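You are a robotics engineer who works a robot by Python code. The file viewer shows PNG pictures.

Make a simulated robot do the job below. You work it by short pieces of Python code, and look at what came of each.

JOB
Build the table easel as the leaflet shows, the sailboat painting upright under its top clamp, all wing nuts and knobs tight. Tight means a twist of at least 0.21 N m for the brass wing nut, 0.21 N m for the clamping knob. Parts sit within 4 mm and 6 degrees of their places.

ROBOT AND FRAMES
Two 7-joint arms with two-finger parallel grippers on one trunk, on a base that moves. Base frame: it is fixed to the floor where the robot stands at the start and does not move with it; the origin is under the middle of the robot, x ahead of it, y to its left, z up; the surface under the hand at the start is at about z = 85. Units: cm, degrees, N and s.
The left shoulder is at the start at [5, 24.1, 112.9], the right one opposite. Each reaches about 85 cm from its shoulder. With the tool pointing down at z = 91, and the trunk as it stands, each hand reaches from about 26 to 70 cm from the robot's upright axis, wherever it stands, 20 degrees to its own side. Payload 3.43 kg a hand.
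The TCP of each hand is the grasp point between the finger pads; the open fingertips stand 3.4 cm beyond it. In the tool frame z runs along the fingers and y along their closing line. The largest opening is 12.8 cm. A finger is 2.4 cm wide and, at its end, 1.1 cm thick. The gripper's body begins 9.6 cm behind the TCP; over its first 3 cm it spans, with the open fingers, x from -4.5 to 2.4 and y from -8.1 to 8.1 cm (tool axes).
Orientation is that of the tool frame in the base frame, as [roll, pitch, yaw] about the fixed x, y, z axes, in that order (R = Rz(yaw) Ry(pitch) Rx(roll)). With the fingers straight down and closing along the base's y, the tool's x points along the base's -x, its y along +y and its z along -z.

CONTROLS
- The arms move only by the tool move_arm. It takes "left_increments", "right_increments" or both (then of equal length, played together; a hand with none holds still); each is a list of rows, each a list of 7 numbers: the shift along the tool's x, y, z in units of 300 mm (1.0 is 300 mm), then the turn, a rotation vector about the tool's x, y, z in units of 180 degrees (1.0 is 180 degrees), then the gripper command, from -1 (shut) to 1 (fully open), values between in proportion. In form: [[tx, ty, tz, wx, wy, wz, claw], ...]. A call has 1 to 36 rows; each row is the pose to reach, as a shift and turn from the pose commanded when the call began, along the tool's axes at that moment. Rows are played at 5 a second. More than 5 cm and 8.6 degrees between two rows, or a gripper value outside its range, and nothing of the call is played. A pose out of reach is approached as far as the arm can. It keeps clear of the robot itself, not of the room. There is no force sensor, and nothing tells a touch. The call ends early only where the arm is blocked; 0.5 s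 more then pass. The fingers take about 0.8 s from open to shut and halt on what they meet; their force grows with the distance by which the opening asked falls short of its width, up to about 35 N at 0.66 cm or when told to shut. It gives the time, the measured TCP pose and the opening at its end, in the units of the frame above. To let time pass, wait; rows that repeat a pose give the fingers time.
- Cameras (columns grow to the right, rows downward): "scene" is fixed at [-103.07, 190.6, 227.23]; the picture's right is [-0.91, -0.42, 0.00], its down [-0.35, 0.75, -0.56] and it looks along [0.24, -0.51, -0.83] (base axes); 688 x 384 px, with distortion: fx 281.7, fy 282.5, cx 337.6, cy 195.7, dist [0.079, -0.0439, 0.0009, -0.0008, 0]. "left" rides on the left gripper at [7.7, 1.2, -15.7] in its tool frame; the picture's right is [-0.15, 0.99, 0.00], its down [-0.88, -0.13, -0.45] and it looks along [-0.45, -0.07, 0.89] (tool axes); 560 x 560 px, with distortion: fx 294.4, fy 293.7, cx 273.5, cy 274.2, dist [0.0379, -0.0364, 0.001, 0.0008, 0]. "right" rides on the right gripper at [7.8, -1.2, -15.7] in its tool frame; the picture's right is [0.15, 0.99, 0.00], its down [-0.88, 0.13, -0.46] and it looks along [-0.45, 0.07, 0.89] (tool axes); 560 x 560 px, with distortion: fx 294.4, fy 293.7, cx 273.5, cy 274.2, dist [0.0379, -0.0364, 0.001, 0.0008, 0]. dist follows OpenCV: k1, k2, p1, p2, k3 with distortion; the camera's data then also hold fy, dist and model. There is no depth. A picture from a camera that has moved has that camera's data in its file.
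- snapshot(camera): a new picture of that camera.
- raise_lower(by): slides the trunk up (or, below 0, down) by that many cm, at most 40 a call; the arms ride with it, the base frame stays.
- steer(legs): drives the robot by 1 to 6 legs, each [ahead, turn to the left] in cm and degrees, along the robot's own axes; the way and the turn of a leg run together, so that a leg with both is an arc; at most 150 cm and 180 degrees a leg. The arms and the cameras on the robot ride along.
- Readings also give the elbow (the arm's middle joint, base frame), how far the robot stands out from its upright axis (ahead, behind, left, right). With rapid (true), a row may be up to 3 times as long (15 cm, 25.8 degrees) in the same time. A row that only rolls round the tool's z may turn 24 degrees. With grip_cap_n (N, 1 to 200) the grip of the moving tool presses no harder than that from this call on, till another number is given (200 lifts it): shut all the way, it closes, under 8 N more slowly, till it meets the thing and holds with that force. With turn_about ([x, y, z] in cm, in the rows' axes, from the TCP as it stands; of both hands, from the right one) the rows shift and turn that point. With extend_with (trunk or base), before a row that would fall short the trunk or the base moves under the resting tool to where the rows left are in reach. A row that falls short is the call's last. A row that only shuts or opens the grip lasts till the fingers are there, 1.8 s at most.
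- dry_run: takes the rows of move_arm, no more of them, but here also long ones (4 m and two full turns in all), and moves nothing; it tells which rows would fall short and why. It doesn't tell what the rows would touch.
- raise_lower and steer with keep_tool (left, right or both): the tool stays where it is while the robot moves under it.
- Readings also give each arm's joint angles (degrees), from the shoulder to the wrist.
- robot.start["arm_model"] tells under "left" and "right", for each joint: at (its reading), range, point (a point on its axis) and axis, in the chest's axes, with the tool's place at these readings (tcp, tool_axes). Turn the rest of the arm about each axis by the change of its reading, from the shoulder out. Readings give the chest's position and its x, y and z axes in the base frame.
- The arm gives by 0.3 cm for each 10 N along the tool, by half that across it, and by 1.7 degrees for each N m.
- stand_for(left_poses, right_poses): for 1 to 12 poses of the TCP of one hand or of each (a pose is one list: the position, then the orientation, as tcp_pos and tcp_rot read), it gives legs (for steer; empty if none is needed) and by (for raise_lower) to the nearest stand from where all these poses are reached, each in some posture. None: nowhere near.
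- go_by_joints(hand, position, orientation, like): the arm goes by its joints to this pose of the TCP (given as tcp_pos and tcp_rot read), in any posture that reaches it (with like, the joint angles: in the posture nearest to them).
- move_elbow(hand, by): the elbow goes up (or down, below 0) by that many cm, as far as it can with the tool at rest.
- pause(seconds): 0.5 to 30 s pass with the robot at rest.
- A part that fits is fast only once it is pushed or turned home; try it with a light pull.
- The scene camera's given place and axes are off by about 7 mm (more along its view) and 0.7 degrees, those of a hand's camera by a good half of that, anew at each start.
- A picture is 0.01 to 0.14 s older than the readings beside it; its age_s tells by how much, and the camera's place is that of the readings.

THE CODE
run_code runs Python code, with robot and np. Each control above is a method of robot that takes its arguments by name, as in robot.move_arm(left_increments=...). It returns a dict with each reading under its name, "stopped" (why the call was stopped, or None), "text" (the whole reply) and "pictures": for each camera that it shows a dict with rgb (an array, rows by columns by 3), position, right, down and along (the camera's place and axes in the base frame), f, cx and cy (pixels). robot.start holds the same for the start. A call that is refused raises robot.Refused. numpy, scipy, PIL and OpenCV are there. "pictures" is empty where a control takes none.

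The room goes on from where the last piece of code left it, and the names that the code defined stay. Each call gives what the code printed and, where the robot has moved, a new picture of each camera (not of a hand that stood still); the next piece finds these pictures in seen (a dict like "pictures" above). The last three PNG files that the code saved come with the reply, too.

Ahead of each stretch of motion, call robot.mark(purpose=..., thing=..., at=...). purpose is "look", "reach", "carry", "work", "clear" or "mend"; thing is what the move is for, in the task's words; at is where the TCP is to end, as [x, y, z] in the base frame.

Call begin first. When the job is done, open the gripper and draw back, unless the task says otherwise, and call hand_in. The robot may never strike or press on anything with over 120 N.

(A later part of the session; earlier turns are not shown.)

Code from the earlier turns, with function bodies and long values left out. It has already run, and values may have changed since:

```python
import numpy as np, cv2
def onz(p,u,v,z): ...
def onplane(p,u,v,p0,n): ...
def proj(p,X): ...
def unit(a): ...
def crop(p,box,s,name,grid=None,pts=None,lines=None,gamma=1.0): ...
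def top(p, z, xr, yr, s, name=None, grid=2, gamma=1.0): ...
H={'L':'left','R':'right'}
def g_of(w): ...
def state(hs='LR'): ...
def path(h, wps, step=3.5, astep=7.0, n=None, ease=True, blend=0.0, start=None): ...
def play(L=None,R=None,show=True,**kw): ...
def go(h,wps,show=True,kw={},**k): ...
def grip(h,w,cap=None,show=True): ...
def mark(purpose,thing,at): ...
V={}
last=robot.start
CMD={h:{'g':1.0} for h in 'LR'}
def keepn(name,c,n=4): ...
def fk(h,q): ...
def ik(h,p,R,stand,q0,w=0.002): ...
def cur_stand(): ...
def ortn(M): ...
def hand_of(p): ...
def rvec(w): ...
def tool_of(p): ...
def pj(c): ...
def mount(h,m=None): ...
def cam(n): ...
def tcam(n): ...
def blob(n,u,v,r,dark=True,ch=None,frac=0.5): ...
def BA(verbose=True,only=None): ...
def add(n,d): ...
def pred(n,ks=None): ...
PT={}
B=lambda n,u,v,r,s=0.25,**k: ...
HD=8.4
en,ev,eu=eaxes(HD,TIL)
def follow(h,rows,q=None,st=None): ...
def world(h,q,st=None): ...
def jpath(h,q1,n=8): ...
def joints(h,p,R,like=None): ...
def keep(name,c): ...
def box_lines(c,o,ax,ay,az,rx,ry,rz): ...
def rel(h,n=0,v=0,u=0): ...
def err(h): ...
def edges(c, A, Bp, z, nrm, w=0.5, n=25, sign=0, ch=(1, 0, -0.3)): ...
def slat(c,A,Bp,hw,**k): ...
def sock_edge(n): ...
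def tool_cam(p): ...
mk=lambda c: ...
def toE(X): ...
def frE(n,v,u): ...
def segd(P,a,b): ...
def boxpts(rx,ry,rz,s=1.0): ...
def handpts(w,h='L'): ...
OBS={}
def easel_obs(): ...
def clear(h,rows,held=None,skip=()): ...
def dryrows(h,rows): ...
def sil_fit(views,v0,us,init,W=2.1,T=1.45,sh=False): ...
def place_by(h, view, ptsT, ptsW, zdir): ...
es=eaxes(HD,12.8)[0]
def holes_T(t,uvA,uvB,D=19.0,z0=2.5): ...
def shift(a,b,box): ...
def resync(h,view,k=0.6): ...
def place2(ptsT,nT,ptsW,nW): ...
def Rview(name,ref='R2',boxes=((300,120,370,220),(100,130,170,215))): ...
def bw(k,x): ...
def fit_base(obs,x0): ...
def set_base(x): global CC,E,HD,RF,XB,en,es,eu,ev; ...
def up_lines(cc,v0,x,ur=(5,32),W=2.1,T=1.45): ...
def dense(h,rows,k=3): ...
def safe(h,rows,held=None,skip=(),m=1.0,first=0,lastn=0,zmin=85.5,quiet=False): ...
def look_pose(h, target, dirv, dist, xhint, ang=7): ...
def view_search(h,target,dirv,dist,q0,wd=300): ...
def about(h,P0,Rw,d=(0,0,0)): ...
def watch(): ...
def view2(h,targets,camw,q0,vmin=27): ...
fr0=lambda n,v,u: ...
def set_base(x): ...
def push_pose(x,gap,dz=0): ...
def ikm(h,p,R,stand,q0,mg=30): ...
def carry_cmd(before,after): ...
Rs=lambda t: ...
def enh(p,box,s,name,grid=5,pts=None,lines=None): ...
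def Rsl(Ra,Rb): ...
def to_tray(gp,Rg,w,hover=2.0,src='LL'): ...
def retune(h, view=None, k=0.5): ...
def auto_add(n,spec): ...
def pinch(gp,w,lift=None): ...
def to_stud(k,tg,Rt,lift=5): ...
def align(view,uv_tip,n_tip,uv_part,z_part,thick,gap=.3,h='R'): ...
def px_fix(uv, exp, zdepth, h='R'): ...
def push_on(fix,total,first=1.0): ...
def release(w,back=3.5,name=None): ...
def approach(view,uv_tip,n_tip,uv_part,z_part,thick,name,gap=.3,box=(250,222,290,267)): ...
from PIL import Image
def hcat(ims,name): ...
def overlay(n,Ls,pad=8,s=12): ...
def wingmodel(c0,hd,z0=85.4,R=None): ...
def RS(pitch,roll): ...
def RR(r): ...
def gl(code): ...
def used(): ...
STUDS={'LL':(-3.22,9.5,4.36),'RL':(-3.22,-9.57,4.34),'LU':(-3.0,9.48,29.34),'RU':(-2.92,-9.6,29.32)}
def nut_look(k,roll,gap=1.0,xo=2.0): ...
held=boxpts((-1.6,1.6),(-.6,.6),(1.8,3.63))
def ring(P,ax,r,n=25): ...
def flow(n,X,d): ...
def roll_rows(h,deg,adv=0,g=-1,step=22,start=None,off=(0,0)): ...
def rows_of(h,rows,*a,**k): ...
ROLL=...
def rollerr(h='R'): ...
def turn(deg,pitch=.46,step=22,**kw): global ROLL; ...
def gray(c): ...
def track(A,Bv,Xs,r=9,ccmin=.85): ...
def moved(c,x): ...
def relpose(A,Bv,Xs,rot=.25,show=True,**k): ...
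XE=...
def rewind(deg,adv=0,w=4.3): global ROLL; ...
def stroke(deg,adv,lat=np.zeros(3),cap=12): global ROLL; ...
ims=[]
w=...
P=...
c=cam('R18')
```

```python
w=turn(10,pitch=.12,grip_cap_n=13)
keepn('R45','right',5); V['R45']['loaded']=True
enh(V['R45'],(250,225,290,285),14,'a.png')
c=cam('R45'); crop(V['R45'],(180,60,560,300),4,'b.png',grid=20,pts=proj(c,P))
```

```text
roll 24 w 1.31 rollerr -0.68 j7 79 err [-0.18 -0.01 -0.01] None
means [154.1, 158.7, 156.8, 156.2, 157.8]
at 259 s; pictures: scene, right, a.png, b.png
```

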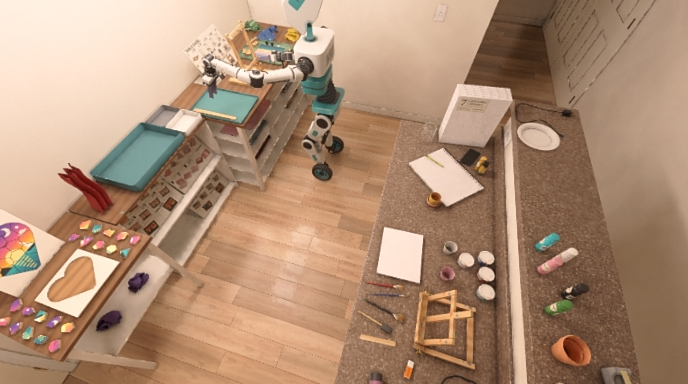

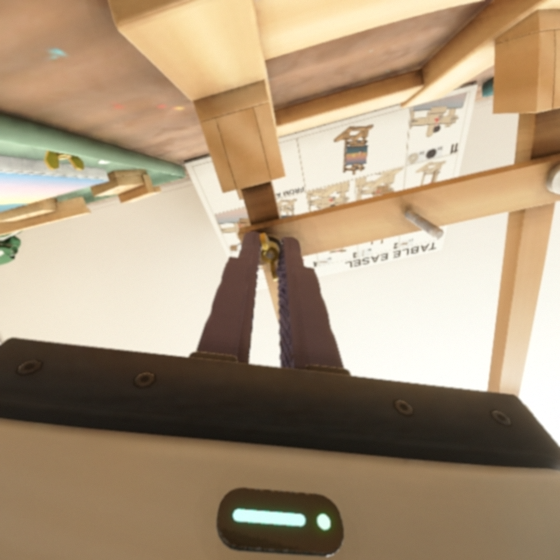

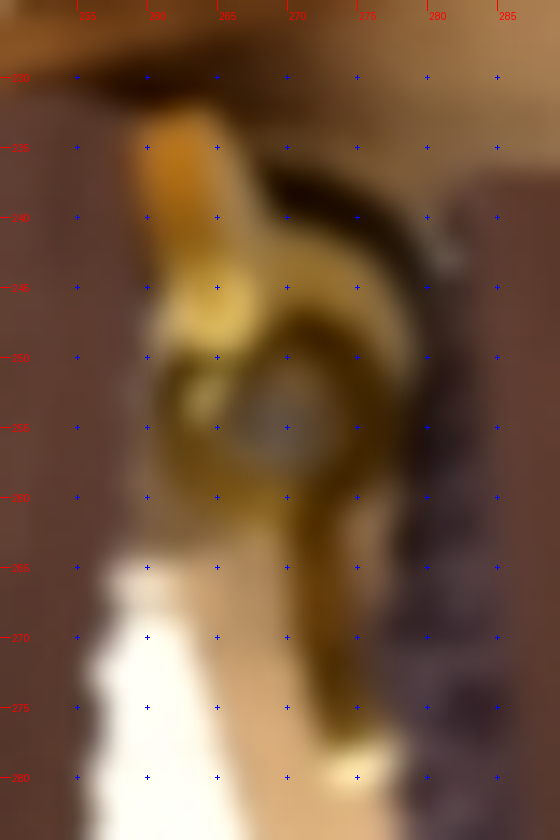

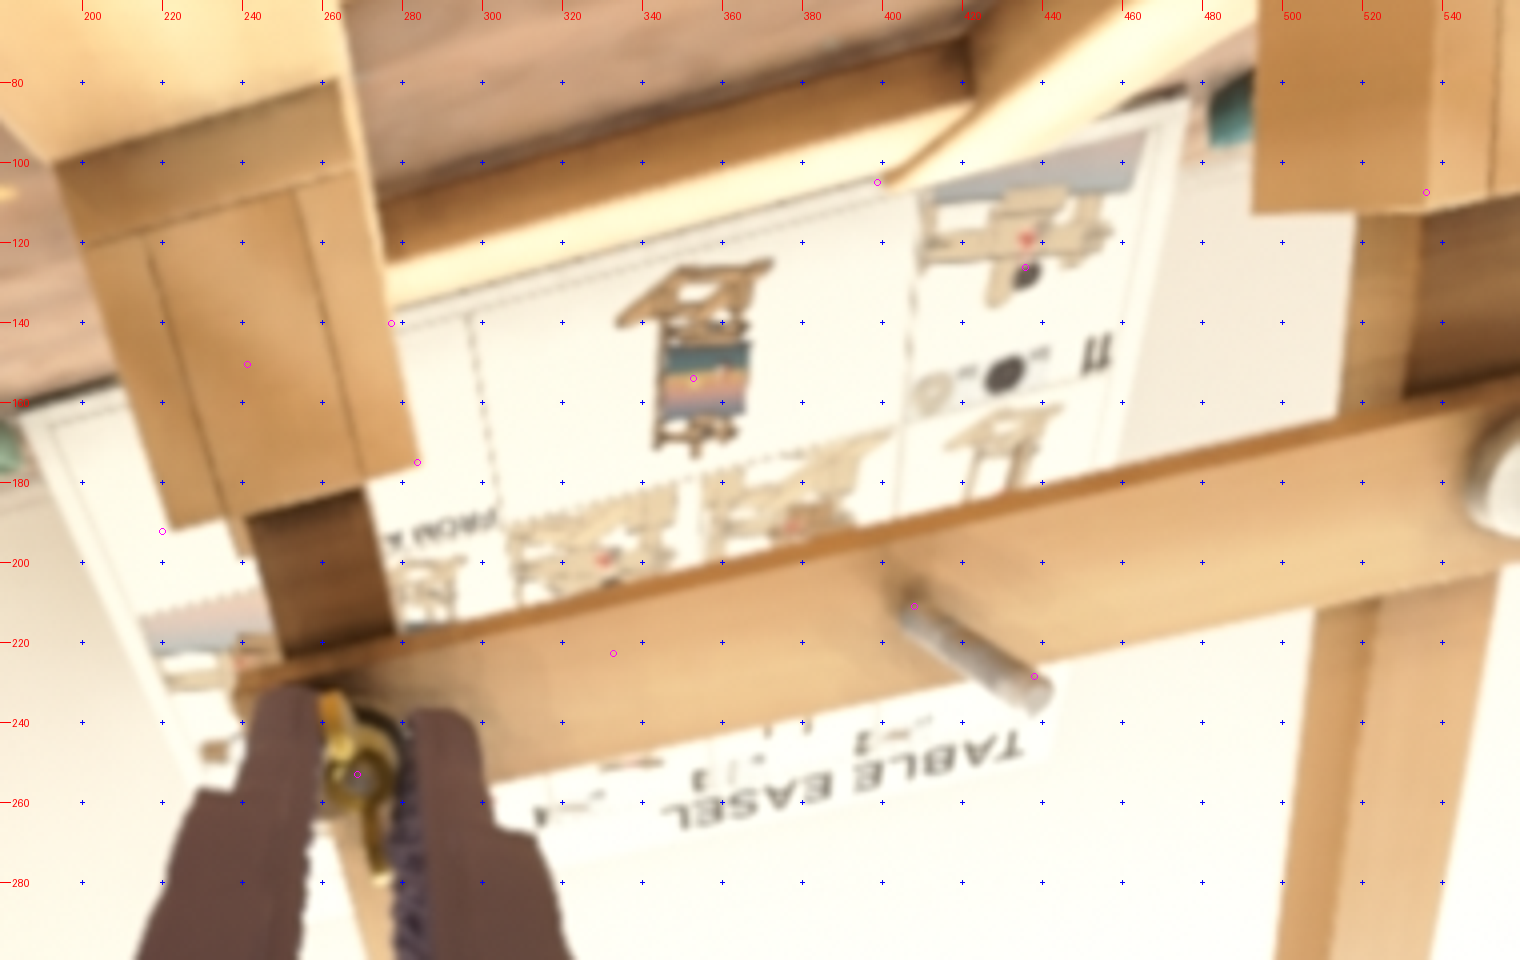

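```python
top(cam('R31'),85.9,(39,50),(-27,-12),45,'a.png',grid=1)
hcat([overlay(n,wingmodel(PT['N4'][:2],-42),s=8) for n in ['R30','R31']],'b.png')
def emul(h,rows,every=4):
    q=np.array(last[H[h]+'_joint angles'])
    for i,(p,R,g) in enumerate(rows):
        q,e=ik(h,p,R,cur_stand(),q)
        if i%every==0 or i==len(rows)-1: print(p.round(1),q.round(0),round(e,2),'elbow',world(h,q)[2][3].round(0))
    return q
def stud_to_nut(k,gp,r1,w,hover=2.2,start=None):
    p1,R1=(CMD['R']['p'],CMD['R']['R']) if start is None else start[:2]; g=g_of(w); r0=ROLL; Rr=lambda pit,t:RS(pit,r0+t*(r1-r0))
    wp={'RL':[(p1-es*3,Rr(77.2,0),g),([39.3,8,100.5],Rr(58,.35),g)],
        'LL':[(p1-es*3,Rr(77.2,0),g),(frE(-12.5,4,6.5),Rr(77,.1),g),([37,19,101.5],Rr(72,.3),g),([39.3,7,101],Rr(45,.6),g)],
        'LU':[(p1-es*3,Rr(77.2,0),g),(frE(-12.5,3,27.5),Rr(77,.1),g),([42,17,117],Rr(70,.3),g),([42,5,108],Rr(40,.65),g)],
        'RU':[(p1-es*3,Rr(77.2,0),g),([44,11,119],Rr(62,.2),g),([42,3,110],Rr(35,.55),g)]}[k]
    return path('R',wp+[(gp+[0,0,9],Rr(4,.93),g),(gp+[0,0,5],Rr(0,1),g),(gp+[0,0,hover],Rr(0,1),g)],blend=.8,astep=8,start=(p1,R1,g))
gp=np.array([44.01,-21.07,89.0]); r1=HD-138
rows=[(CMD['R']['p'],CMD['R']['R'],g_of(2.5))]+stud_to_nut('RL',gp,r1,2.5); print(len(rows),safe('R',rows,first=4)); emul('R',rows);
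```

```text
clearance 3.1 at stlR row 4 of 26, lowest 87.8 OK
26 True
[44.7 17.1 97.7] [ 22.  24. -47. 123. -28. -71.  79.] 0.0 elbow [ 11. -12.  91.]
[40.9 13.6 99.1] [ 25.  35. -48. 136. -14. -81.  61.] 0.0 elbow [ 12. -17.  94.]
[ 39.6   8.8 100.3] [ 36.  47. -47. 142.  10. -90.  37.] 0.0 elbow [ 15. -22. 100.]
[40.5  0.7 99.9] [ 39.  74. -37. 135.  51. -67.   3.] 0.0 elbow [  9. -31. 111.]
[41.9 -8.3 99.1] [ 45.  78. -35. 114.  83. -73. -51.] 0.0 elbow [  8. -31. 113.]
[ 43.4 -17.2  98.3] [ 57.  69. -40.  91.  81. -98. -93.] 0.0 elbow [ 13. -29. 112.]
[ 44.  -21.1  92.4] [  59.   63.  -47.   78.   74. -101. -122.] 0.0 elbow [ 15. -27. 111.]
[ 44.  -21.1  91.2] [  58.   63.  -48.   78.   74.  -99. -122.] 0.0 elbow [ 15. -27. 110.]
at 259 s; pictures: scene, a.png, b.png
```

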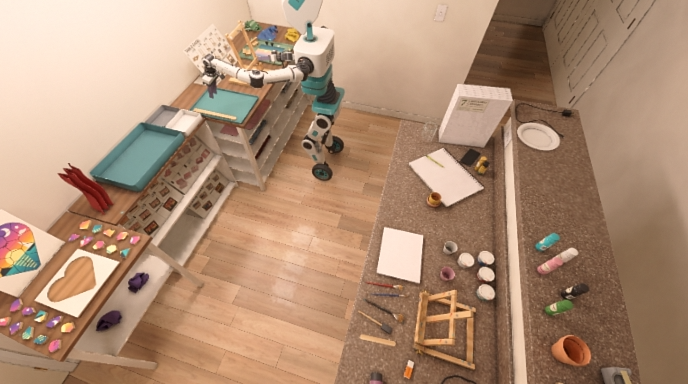

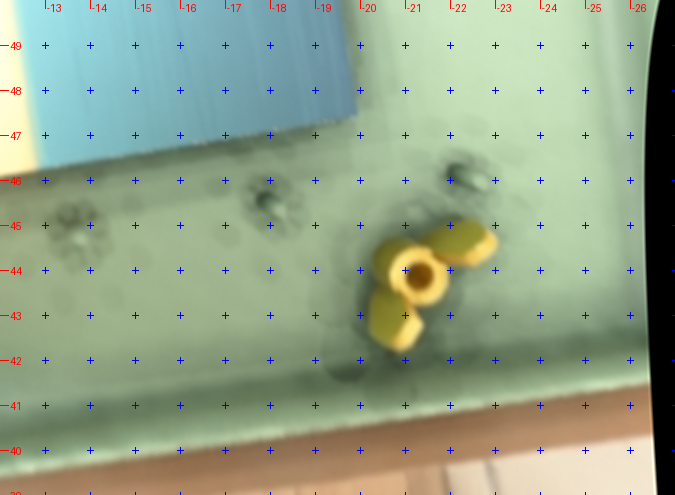

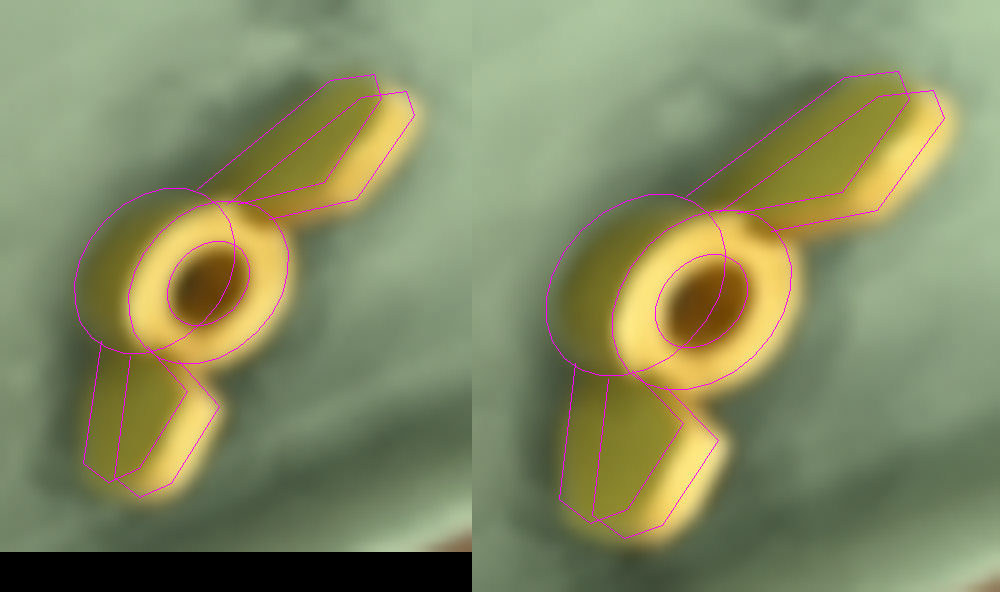

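```python
for n in ['R31','R14','R30']: top(cam(n),86.6,(39,48),(-26,-16),45,'t'+n+'.png',grid=1)
hcat(['tR31.png','tR14.png','tR30.png'],'a.png')
```

```text
at 259 s; pictures: tR14.png, tR30.png, a.png
```

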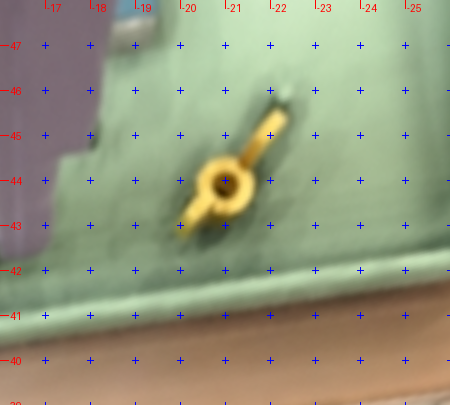

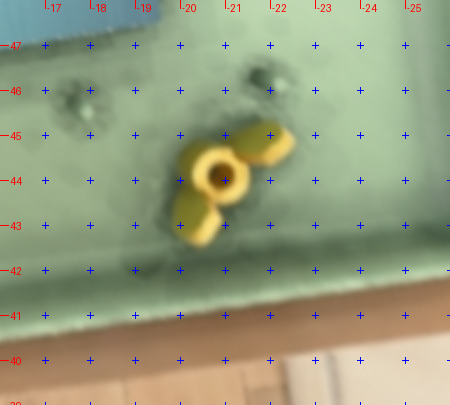

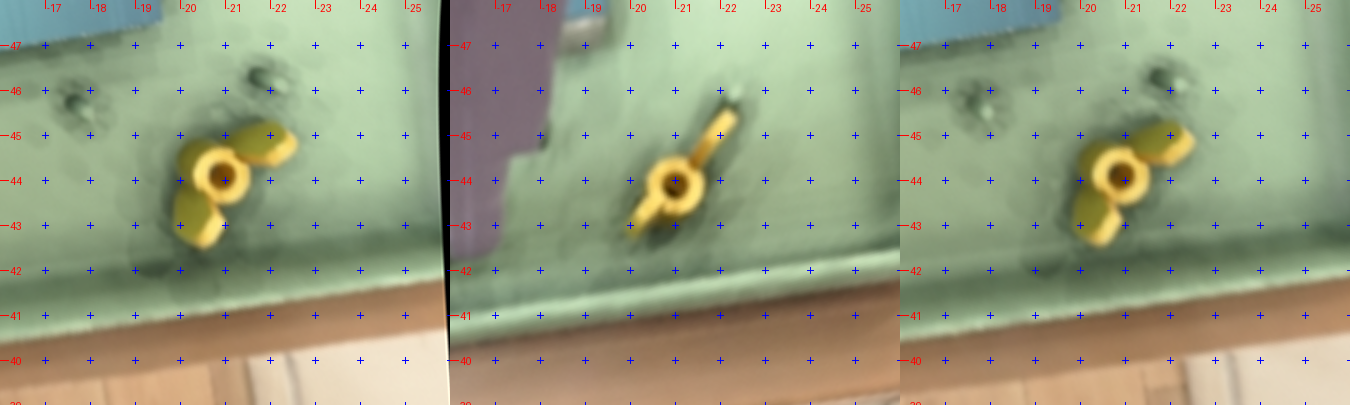

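```python
yaw=148; r1=HD-yaw; Rg=RS(0,r1); xo=.25
gp=np.array([44.01,-21.07,89.0])+Rg[:,0]*xo
p1,R1=CMD['R']['p'].copy(),CMD['R']['R'].copy()
rows=stud_to_nut('RL',gp,r1,2.3)
rows=[(p,R,g if i<8 else g_of(1.85)) for i,(p,R,g) in enumerate(rows)]
if safe('R',rows,first=3):
    mark('clear','first wing nut',p1-es*3)
    play(R=[(p1,R1,g_of(2.3))],show=False,grip_cap_n=200)
    mark('reach','second wing nut',gp)
    play(R=rows,show=False); ROLL=r1; state('R')
    keepn('R46','right',4)
    hcat([overlay('R46',wingmodel(PT['N4'][:2],-42),s=8,pad=25)],'a.png')
    enh(V['R46'],(235,210,305,290),10,'c.png')
```

```text
clearance 3.1 at stlR row 3 of 26, lowest 87.8 OK
R pos [ 44.23 -21.09  91.22] rot [-180.    -0.1  -31.9] w 1.88 | meas-cmd [0.01 0.11 0.02] [-0.05 -0.08  0.1 ] 
   q [58.3, 63.0, -47.9, 77.3, 73.3, -99.4, -132.4] elbow [15.02, -27.27, 110.39]
t 265.8 stopped None base [-10.61, 20.54, 8.1] chest [-10.67, 20.68, 117.44]
means [159.8, 169.7, 174.4, 182.3]
at 266 s; pictures: scene, right, a.png, c.png
```

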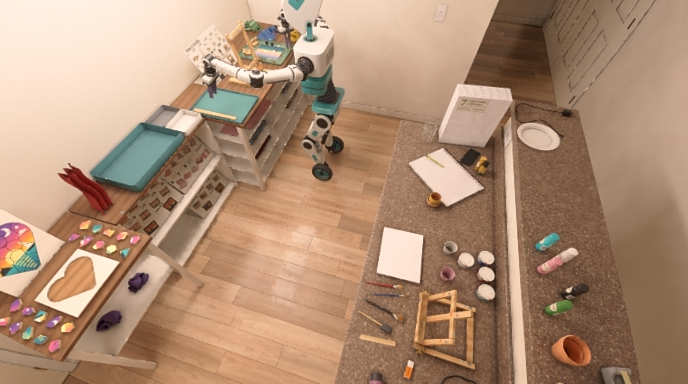

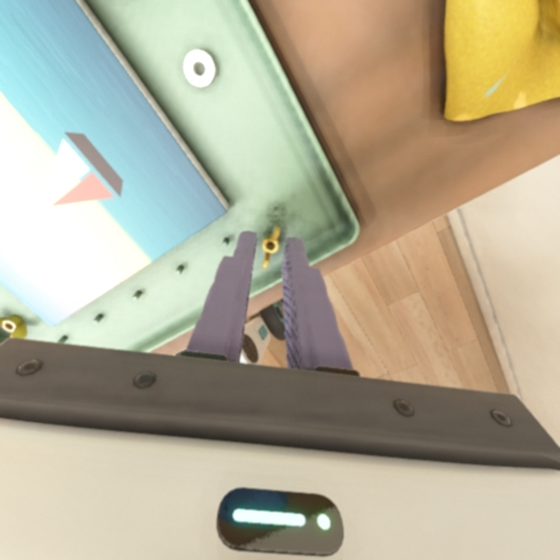

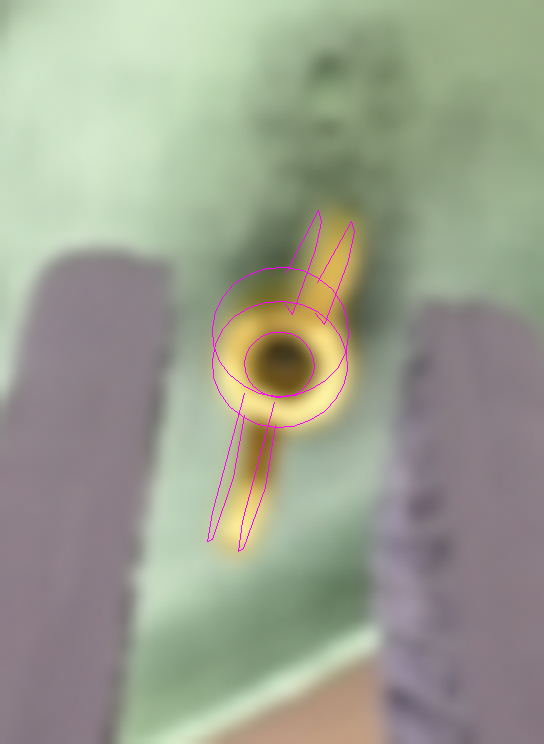

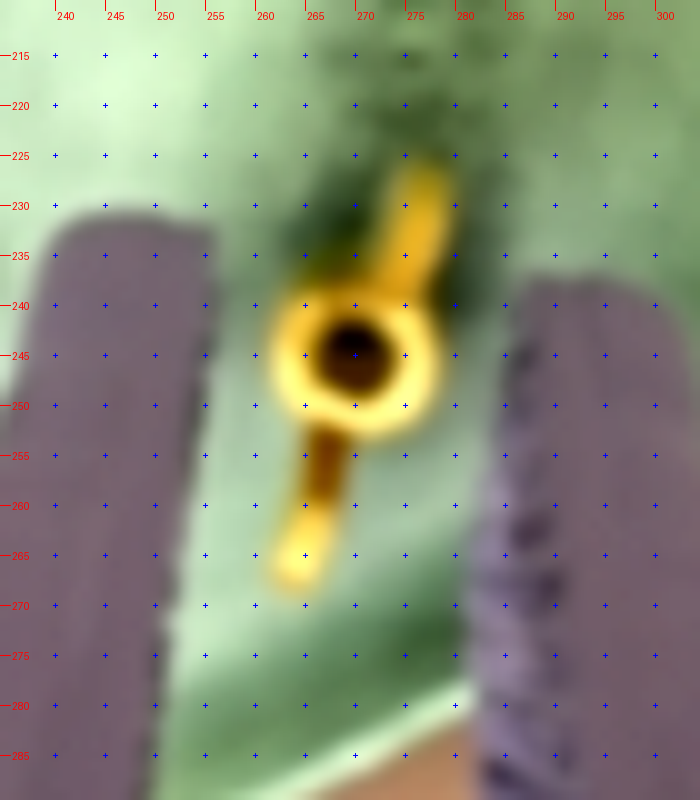

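```python
def take_nut(view,uv,xo,w,name,yo=0.):
    retune('R',view); c=cam(view); hp=onz(c,*uv,86.23); off=c['tp']-CMD['R']['p']; Rg=CMD['R']['R']
    gp=np.array([hp[0],hp[1],89.0])+Rg[:,0]*xo+Rg[:,1]*yo-off*np.array([1,1,.7]); print('hole',hp,'off',off)
    go('R',[(gp+[0,0,1.0],None,g_of(w)),(gp,None,g_of(w))],n=4,show=False); e=err('R'); print(e)
    grip('R',0)
    keepn(name,'right',5); enh(V[name],(245,220,295,290),11,'a.png')
c=cam('R46'); hp=onz(c,269.9,245.2,86.23); A=onz(c,281,279,86.45); Bq=onz(c,262,289,86.45); nn=unit(np.cross(A-Bq,[0,0,1])); nn*=np.sign(nn@(hp-A))
corner=hp+Rg[:,0]*(xo-1.2)+Rg[:,1]*(1.88/2+1.1); print('rim centre to hole',nn@(hp-A),'to corner',nn@(corner-A))
if nn@(corner-A)>.25: take_nut('R46',(269.9,245.2),xo,1.85,'R47')
```

```text
rim centre to hole 2.745495978464161 to corner 0.7112721779881916
retune [ 0.02  0.03 -0.  ] [-0.08 -0.15  0.14]
hole [ 44.01 -21.11  86.23] off [ 0.01  0.01 -0.  ]
(array([-0.04,  0.06, -0.12]), array([-0.02, -0.18, -0.05]))
R pos [ 44.13 -21.21  88.87] rot [-179.9   -0.2  -32. ] w 1.09 | meas-cmd [-0.08  0.05 -0.13] [ 0.   -0.18 -0.04] 
   q [55.6, 62.9, -48.3, 77.1, 73.0, -96.3, -132.5] elbow [14.78, -27.46, 109.68]
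t 267.6 stopped None base [-10.61, 20.54, 8.1] chest [-10.67, 20.67, 117.44]
means [169.6, 170.0, 158.9, 177.0, 170.0]
at 268 s; pictures: scene, right, a.png
```

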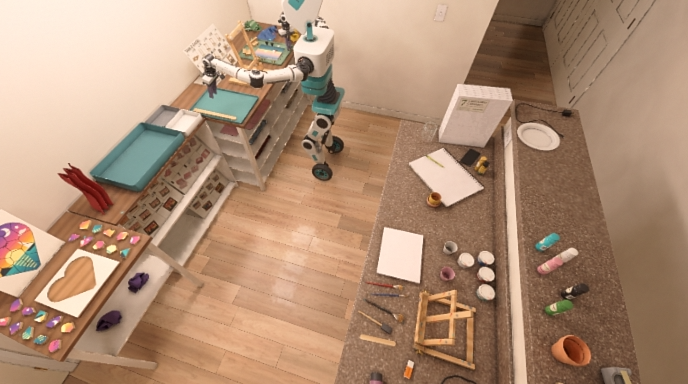

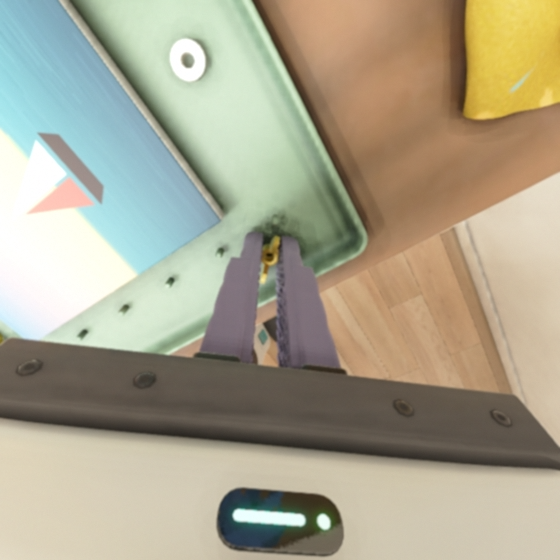

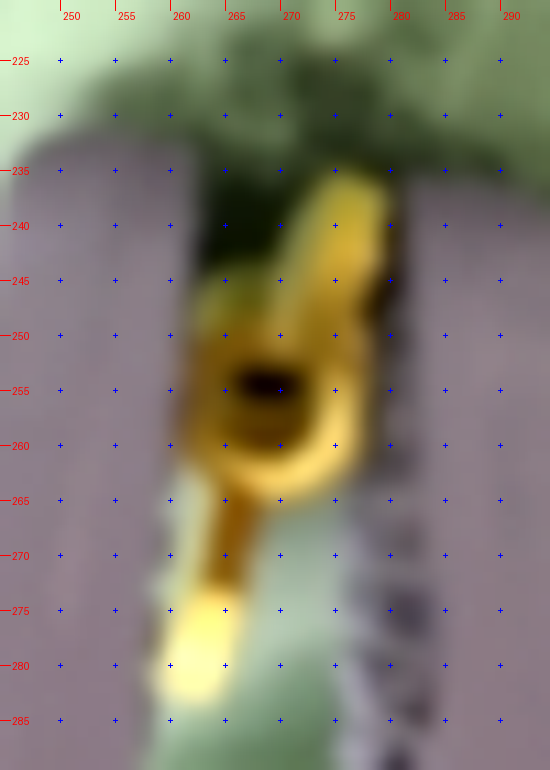

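```python
pN=onz(tcam('R47'),268.9,257.0,2.71)+[0,0,.83]; print(pN)
def nut_to_stud(k,pN,roll0,gap=1.0,xo=2.0):
    Rt=RS(77.2,roll0); tg=frE(*STUDS[k])-Rt@(pN+[xo,0,gap]); p0=CMD['R']['p']; r0=ROLL; Rr=lambda pit,t:RS(pit,r0+t*(roll0-r0))
    wp={'RL':[([39.5,6,100.5],Rr(50,.65),None)],
        'LL':[([39.3,5,101],Rr(40,.5),None),([37,19,101.5],Rr(70,.85),None),(frE(-12.5,4,6.5),Rr(77,.97),None)],
        'LU':[([42,5,108],Rr(38,.45),None),([42,17,117],Rr(70,.85),None),(frE(-12.5,3,27.5),Rr(77,.97),None)],
        'RU':[([42.5,3,109],Rr(38,.5),None),([44,11,118],Rr(66,.87),None)]}[k]
    return path('R',[(p0+[0,0,5],None,None)]+wp+[(tg-es*1.8,Rt,None),(tg,Rt,None)],blend=.8,astep=8),tg,Rt
OBS['nRL']=(frE(-3.6,-9.57,4.34),frE(-3,-9.57,4.34),1.7)
roll0=-245
rows,tg,Rt=nut_to_stud('LL',pN,roll0); print(len(rows),safe('R',rows,held=held,first=2,lastn=3),safe('R',rows,held=held,first=2,m=.3))
pe=frE(*STUDS['LL'])-Rt@pN
emul('R',rows+roll_rows('R',372,0,start=(pe,Rt)),3);
```

```text
[-0.21  0.02  3.54]
clearance 3.2 at stlC row 19 of 23, lowest 90.2 OK
clearance 0.8 at stlL row 22 of 23, lowest 90.2 OK
23 True True
[ 44.2 -21.3  90.7] [  58.   63.  -48.   77.   73.  -99. -133.] 0.0 elbow [ 15. -27. 110.]
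[ 43.  -15.1  95.7] [  58.   67.  -46.   98.   73.  -98. -128.] 0.0 elbow [ 14. -28. 111.]
[41.3 -5.8 98.1] [  57.   66.  -47.  119.   64.  -94. -126.] 0.0 elbow [ 14. -28. 111.]
[ 39.6   3.4 100.5] [  59.   59.  -52.  133.   51.  -93. -128.] 0.0 elbow [ 17. -26. 110.]
[ 38.4  10.6 101.2] [  63.   46.  -66.  139.   27. -101. -131.] 0.0 elbow [ 21. -20. 108.]
[ 37.3  17.5 101.4] [  66.   33.  -85.  138.    2. -105. -139.] 0.0 elbow [ 24. -14. 107.]
[ 36.7  26.7 101.2] [  70.   14.  -95.  124.   -7. -110. -146.] 0.0 elbow [ 27.  -4. 107.]
[38.9 33.8 97.6] [  69.    3. -100.  105.   -9. -103. -148.] 0.0 elbow [ 26.   2. 106.]
[40.8 36.  97.9] [  58.    1.  -88.   98.  -19.  -96. -116.] 0.0 elbow [ 24.   3. 101.]
[40.8 36.  97.9] [ 42.  -2. -74.  98. -34. -89. -65.] 0.0 elbow [18.  3. 95.]
[40.8 36.  97.9] [ 28.  -8. -61.  98. -45. -79. -12.] 0.0 elbow [12.  6. 91.]
[40.8 36.  97.9] [ 16. -16. -51.  98. -55. -67.  44.] 0.0 elbow [ 6.  9. 90.]
[40.8 36.  97.9] [  8. -23. -44.  98. -61. -58. 103.] 0.0 elbow [ 1. 12. 90.]
[40.8 36.  97.9] [  8. -23. -44.  98. -61. -58. 169.] 0.0 elbow [ 1. 12. 90.]
at 268 s; pictures: scene
```

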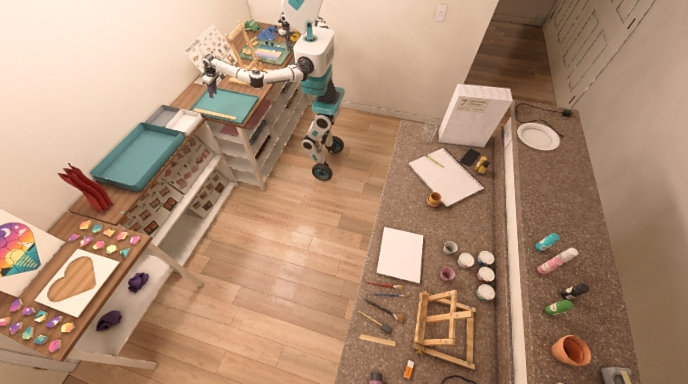

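```python
roll0=-252
rows,tg,Rt=nut_to_stud('LL',pN,roll0)
if safe('R',rows,held=held,first=2,lastn=3) and safe('R',rows,held=held,first=2,m=.3):
    mark('carry','second wing nut to the lower left stud',tg)
    play(R=rows,show=False); ROLL=roll0; print(err('R'),last['right_gripper_width'],last['right_joint angles'])
    keepn('R48','right',5); V['R48']['loaded']=True
    c=cam('R48'); enh(V['R48'],(245,195,295,285),10,'a.png',pts=proj(c,[frE(*STUDS['LL'])]))
```

```text
clearance 3.2 at stlC row 20 of 24, lowest 90.2 OK
clearance 0.8 at stlL row 23 of 24, lowest 90.2 OK
(array([ 0.06, -0.  ,  0.11]), array([0.03, 0.06, 0.15])) 1.09 [71.9, 2.6, -101.0, 103.5, -5.8, -100.9, -152.5]
means [167.2, 181.9, 176.9, 166.6, 175.5]
at 273 s; pictures: scene, right, a.png
```

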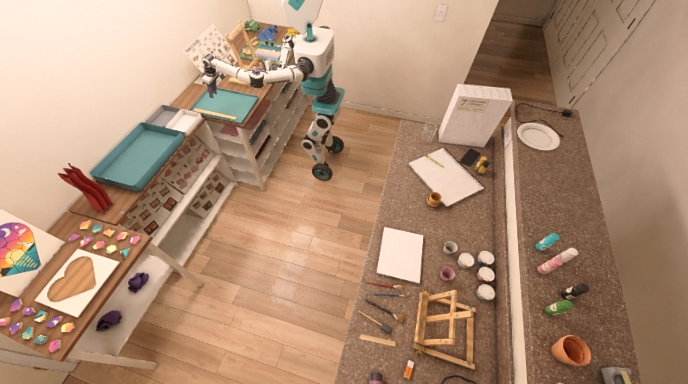

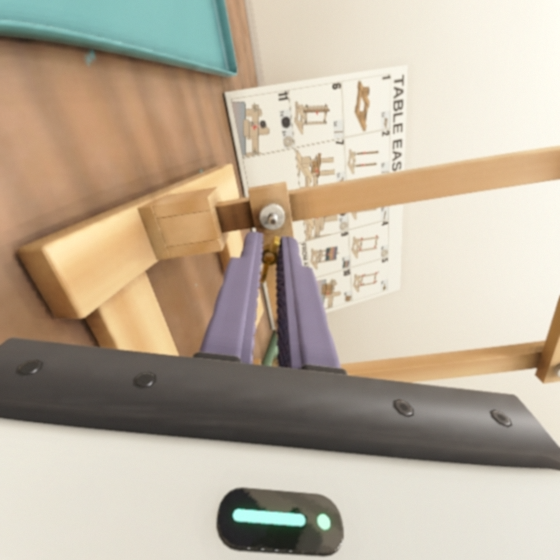

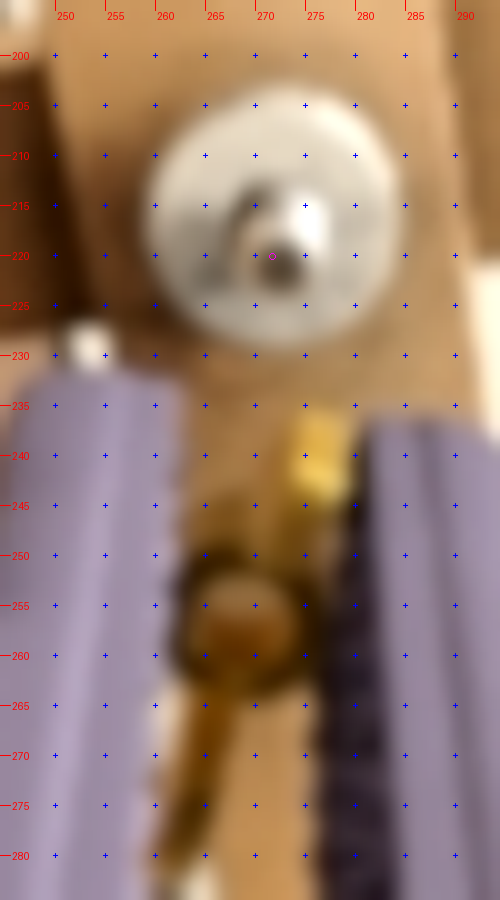

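```python
c=cam('R48'); tipw=onplane(c,272.5,221.0,frE(-3.25,0,0),en)
pT,ex=approach('R48',(272.5,221.0),-3.25,(268.8,257.0),2.71,.83,'R49',gap=.35,box=(250,228,290,273))
XL=[onplane(c,*uv,frE(nn_,0,0),en) for uv,nn_ in [((250,187),-1.7),((286,182),-1.7),((292,192),-.5),((294,221),-.5),((216,189),-2.1),((226,250),-2.1),((160,260),-2.0),((140,207),-2.0),((218,202),0)]]+[onz(c,*uv,87.1) for uv in [(22,246),(72,300),(227,164)]]+[frE(-.5,9.5,27.5),onz(c,90,316,86.8)]
d=relpose('R48','R49',XL,ccmin=.8); print('tip in tool',d['tR'].T@(tipw-d['tp']),'nut',pT)
crop(V['R48'],(0,140,340,360),4,'b.png',grid=20,pts=proj(c,XL))
```

```text
tip [-3.25  9.44  4.4 ] part [-0.22  0.02  3.54] move [0.52 1.89 0.55] | expect tip at [269.02 250.23]
(array([0.03, 0.09, 0.07]), array([-0.06,  0.35,  0.23]))
means [170.6, 167.1, 166.4, 170.4, 173.2]
R49 10 pts rms 2.19 corr [ 0.07 -0.21 -0.08] [ 0.22 -0.13  0.23] nut base [-3.47  9.58  4.34]
tip in tool [-0.11  0.11  3.85] nut [-0.22  0.02  3.54]
at 274 s; pictures: scene, right, a.png, b.png
```

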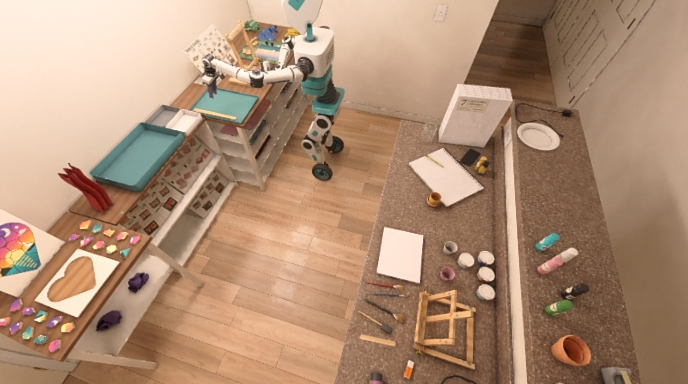

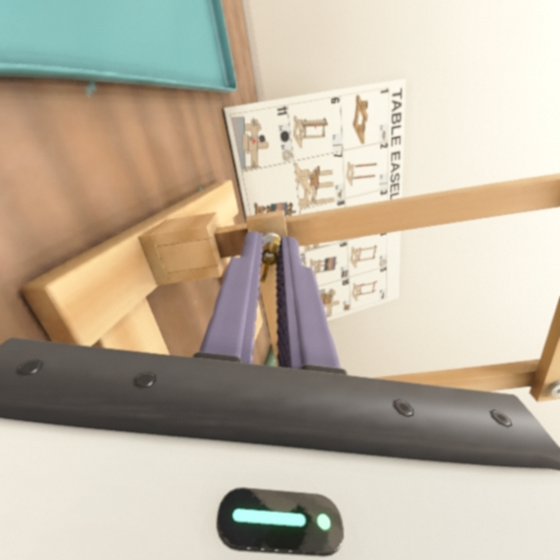

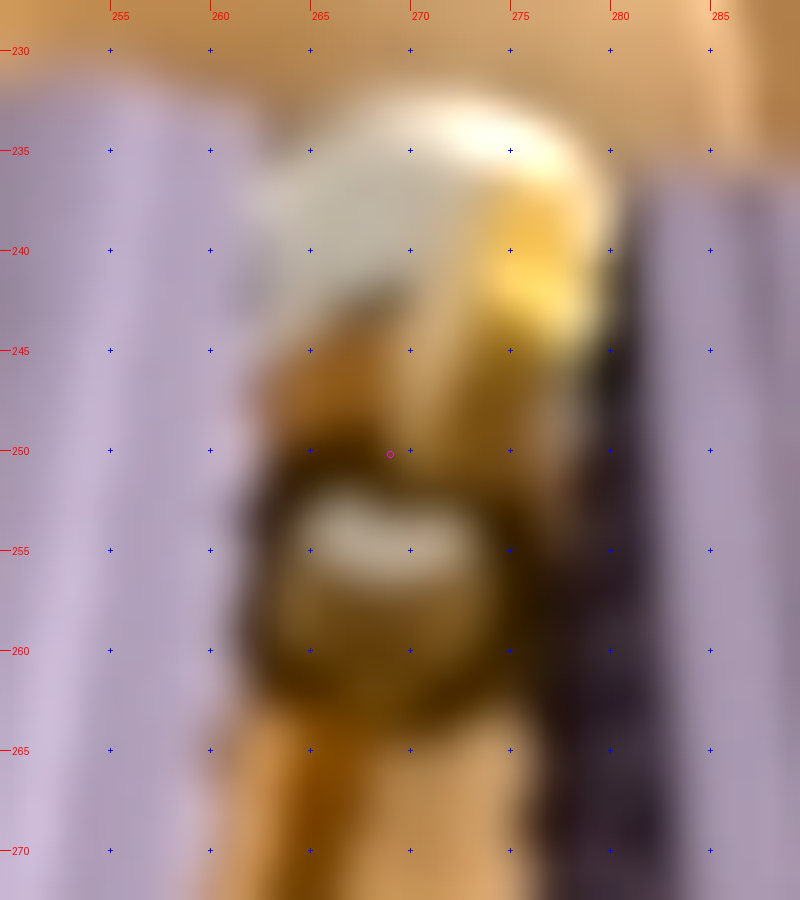

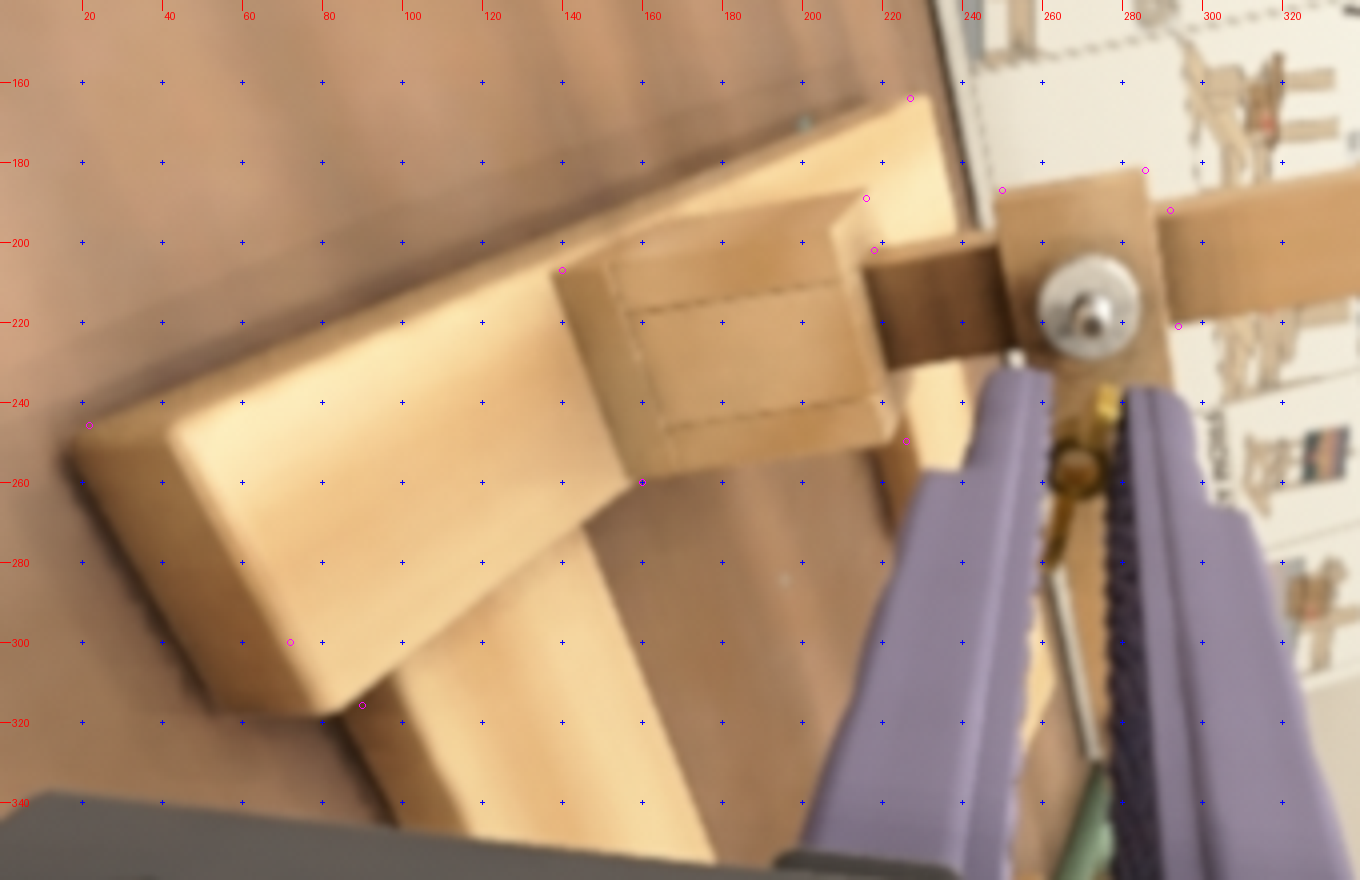

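```python
def rim_check(A,Bv,tipw,wuv,pT,gap):
    # washer's face centre (seen in A) carried over to B as if the nut stood exactly in line
    a=cam(A); wc=onplane(a,*wuv,tipw+es*1.1,es); t=dict(tcam(Bv)); Rb=CMD['R']['R']
    wT=pT+[0,0,gap]+Rb.T@(wc-tipw)
    i1=overlay(a,[ring(wc,es,.925),ring(wc+es*.42,es,.925),ring(tipw,es,.2)],s=14,pad=5)
    z=np.array([0,0,1.]); i2=overlay(t,[ring(wT,z,.925),ring(wT+z*.42,z,.925),ring(pT+[0,0,gap],z,.2)],s=14,pad=5)
    hcat([i1,i2],'a.png')
rim_check('R48','R49',tipw,(271.7,216.8),pT,.35)
```

```text
at 274 s; pictures: a.png
```

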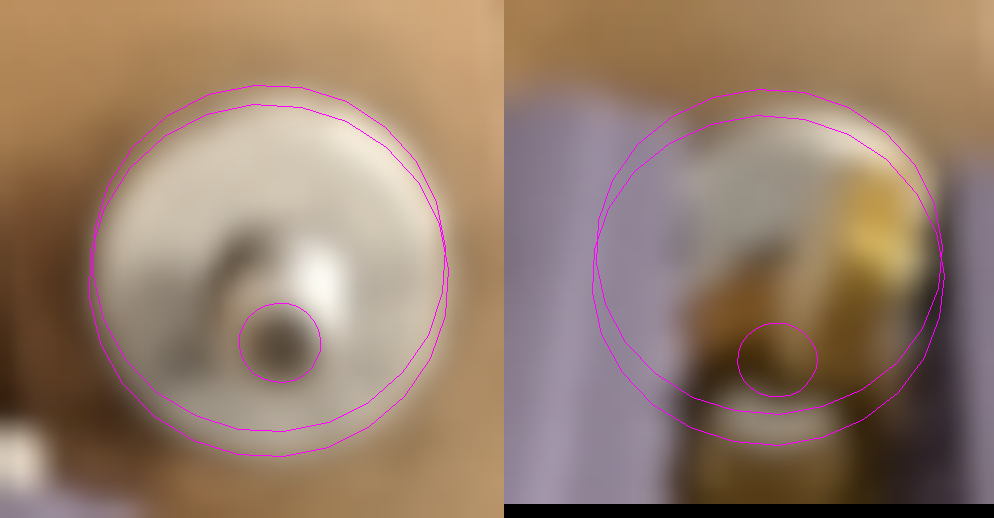

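```python
def start_nut(pT,gap,deg,push=.22,adv=.25):
    global ROLL
    p1,R1=CMD['R']['p'].copy(),CMD['R']['R'].copy(); pe=p1+es*(gap+push)
    rows=[(p1+es*(gap+push)*s,R1,-1) for s in (.4,.75,1)]+roll_rows('R',deg,adv,step=23.5,start=(pe,R1),off=pT[:2])
    assert dryrows('R',rows)
    play(R=rows,show=False); ROLL+=deg; print('turned to',ROLL,'w',last['right_gripper_width'],last['right_joint angles'],err('R')[0],last['stopped'])
mark('work','second wing nut: screw it onto the lower left stud',CMD['R']['p']+es*1.4)
start_nut(pT,.35,335)
keepn('R50','right',5); V['R50']['loaded']=True
enh(V['R50'],(250,228,290,288),14,'a.png')
```

```text
turned to 83 w 1.09 [24.2, -10.6, -57.3, 97.7, -48.8, -74.4, 137.9] [ 0.03 -0.06  0.16] None
means [172.0, 154.2, 161.1, 161.1, 148.0]
at 279 s; pictures: scene, right, a.png
```

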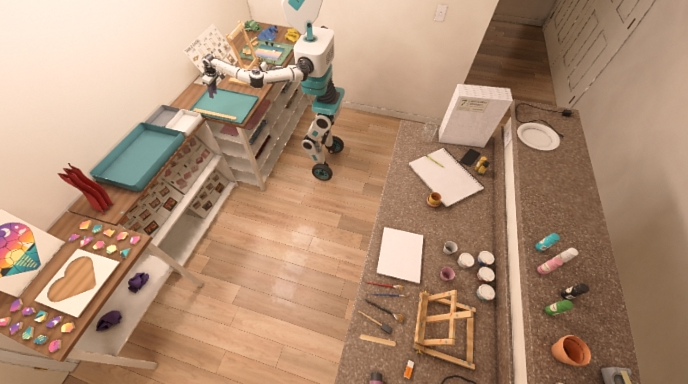

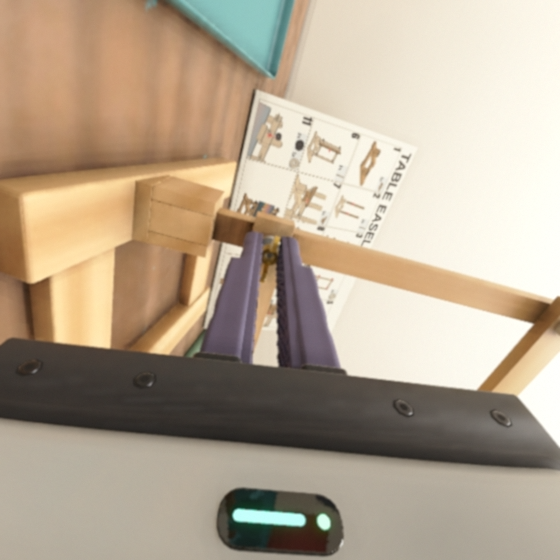

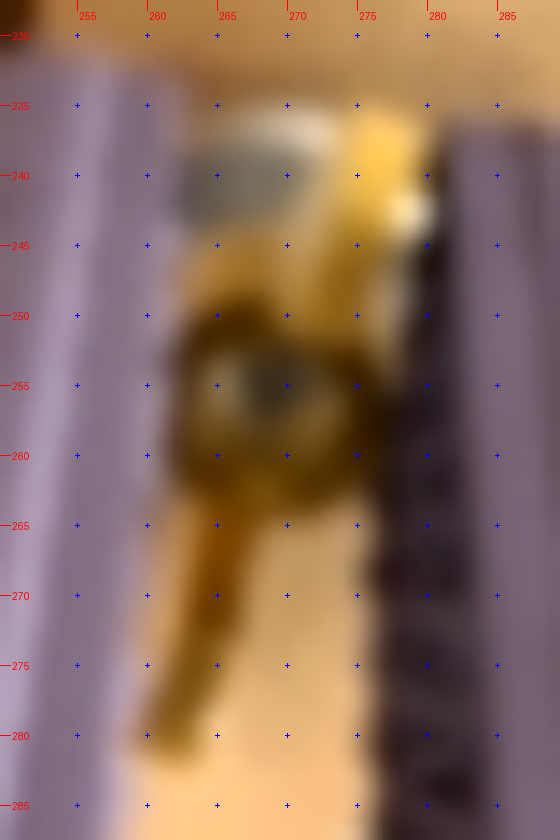

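```python
def rewind(deg,adv=0,w=4.3,lat=np.zeros(3)):
    global ROLL
    g=g_of(w); p,R=CMD['R']['p'].copy(),CMD['R']['R'].copy()
    rr=roll_rows('R',-deg,adv,g=g,step=23.5); n=len(rr)
    rows=[(p,R,g)]+[(a+lat*min(1,(i+1)/4),b,c_) for i,(a,b,c_) in enumerate(rr)]
    assert dryrows('R',rows)
    play(R=rows,show=False); ROLL-=deg; print('rewound to',ROLL,'q',last['right_joint angles'],err('R')[0],last['stopped'])
def nutpic(nm):
    keepn(nm,'right',6); enh(V[nm],(252,230,288,284),14,'t.png'); return Image.open('t.png').copy()
rewind(355,-.1,lat=CMD['R']['R']@np.array([pT[0],pT[1],0]))
ims=[nutpic('R51')]
hcat(ims,'a.png')
```

```text
rewound to -272 q [98.5, -12.0, -125.0, 97.7, 23.6, -93.8, -142.7] [-0.01 -0.02  0.03] None
means [172.5, 162.1, 169.9, 161.2, 175.5, 157.3]
at 284 s; pictures: scene, right, t.png, a.png
```

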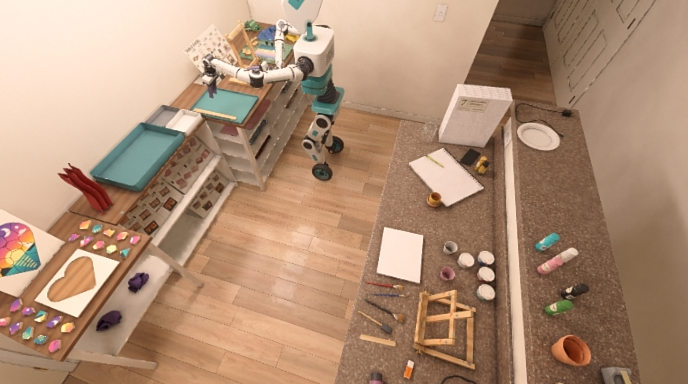

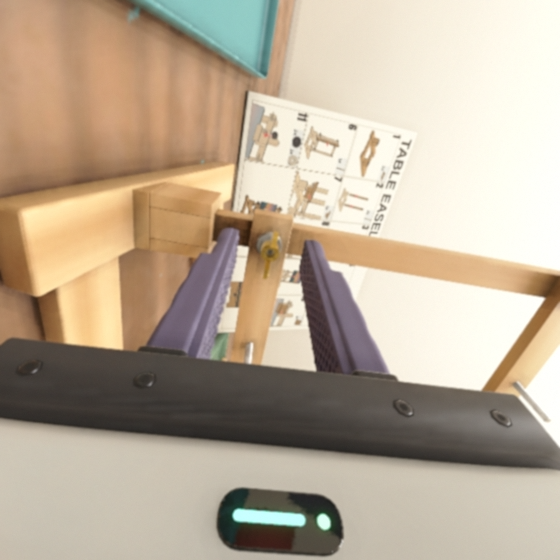

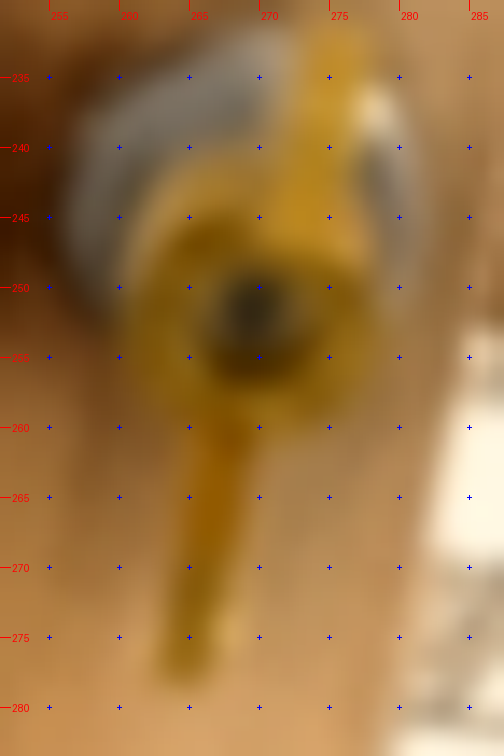

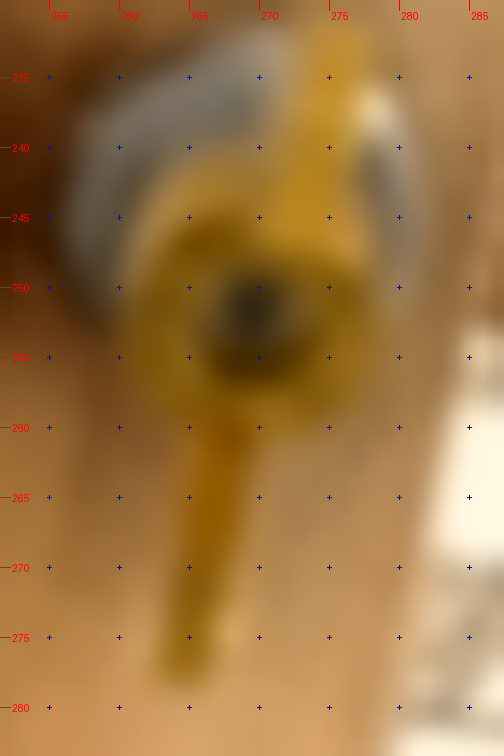

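```python
ims=[]
w=stroke(378,.15,lat=CMD['R']['R']@np.array([.04,0,.05]))
if w<1.2:
    rewind(376); ims.append(nutpic('R52'))
    w=stroke(376,.14)
    if w<1.2: rewind(376); ims.append(nutpic('R53'))
hcat(ims,'a.png')
```

```text
turned to 106 w 1.16 j7 160.4 [-0.05 -0.05  0.15] rollerr 0.18 None
rewound to -270 q [100.3, -12.4, -125.5, 97.9, 25.1, -92.6, -140.0] [-0.04  0.12 -0.01] None
means [167.5, 152.6, 175.7, 178.3, 159.3, 175.1]
turned to 106 w 1.12 j7 160.5 [-0.    0.08  0.17] rollerr 0.31 None
rewound to -270 q [100.9, -12.4, -125.7, 98.0, 25.7, -92.2, -139.6] [-0.01 -0.26  0.06] None
means [171.0, 183.3, 159.5, 171.9, 178.3, 174.8]
at 306 s; pictures: scene, right, t.png, a.png
```

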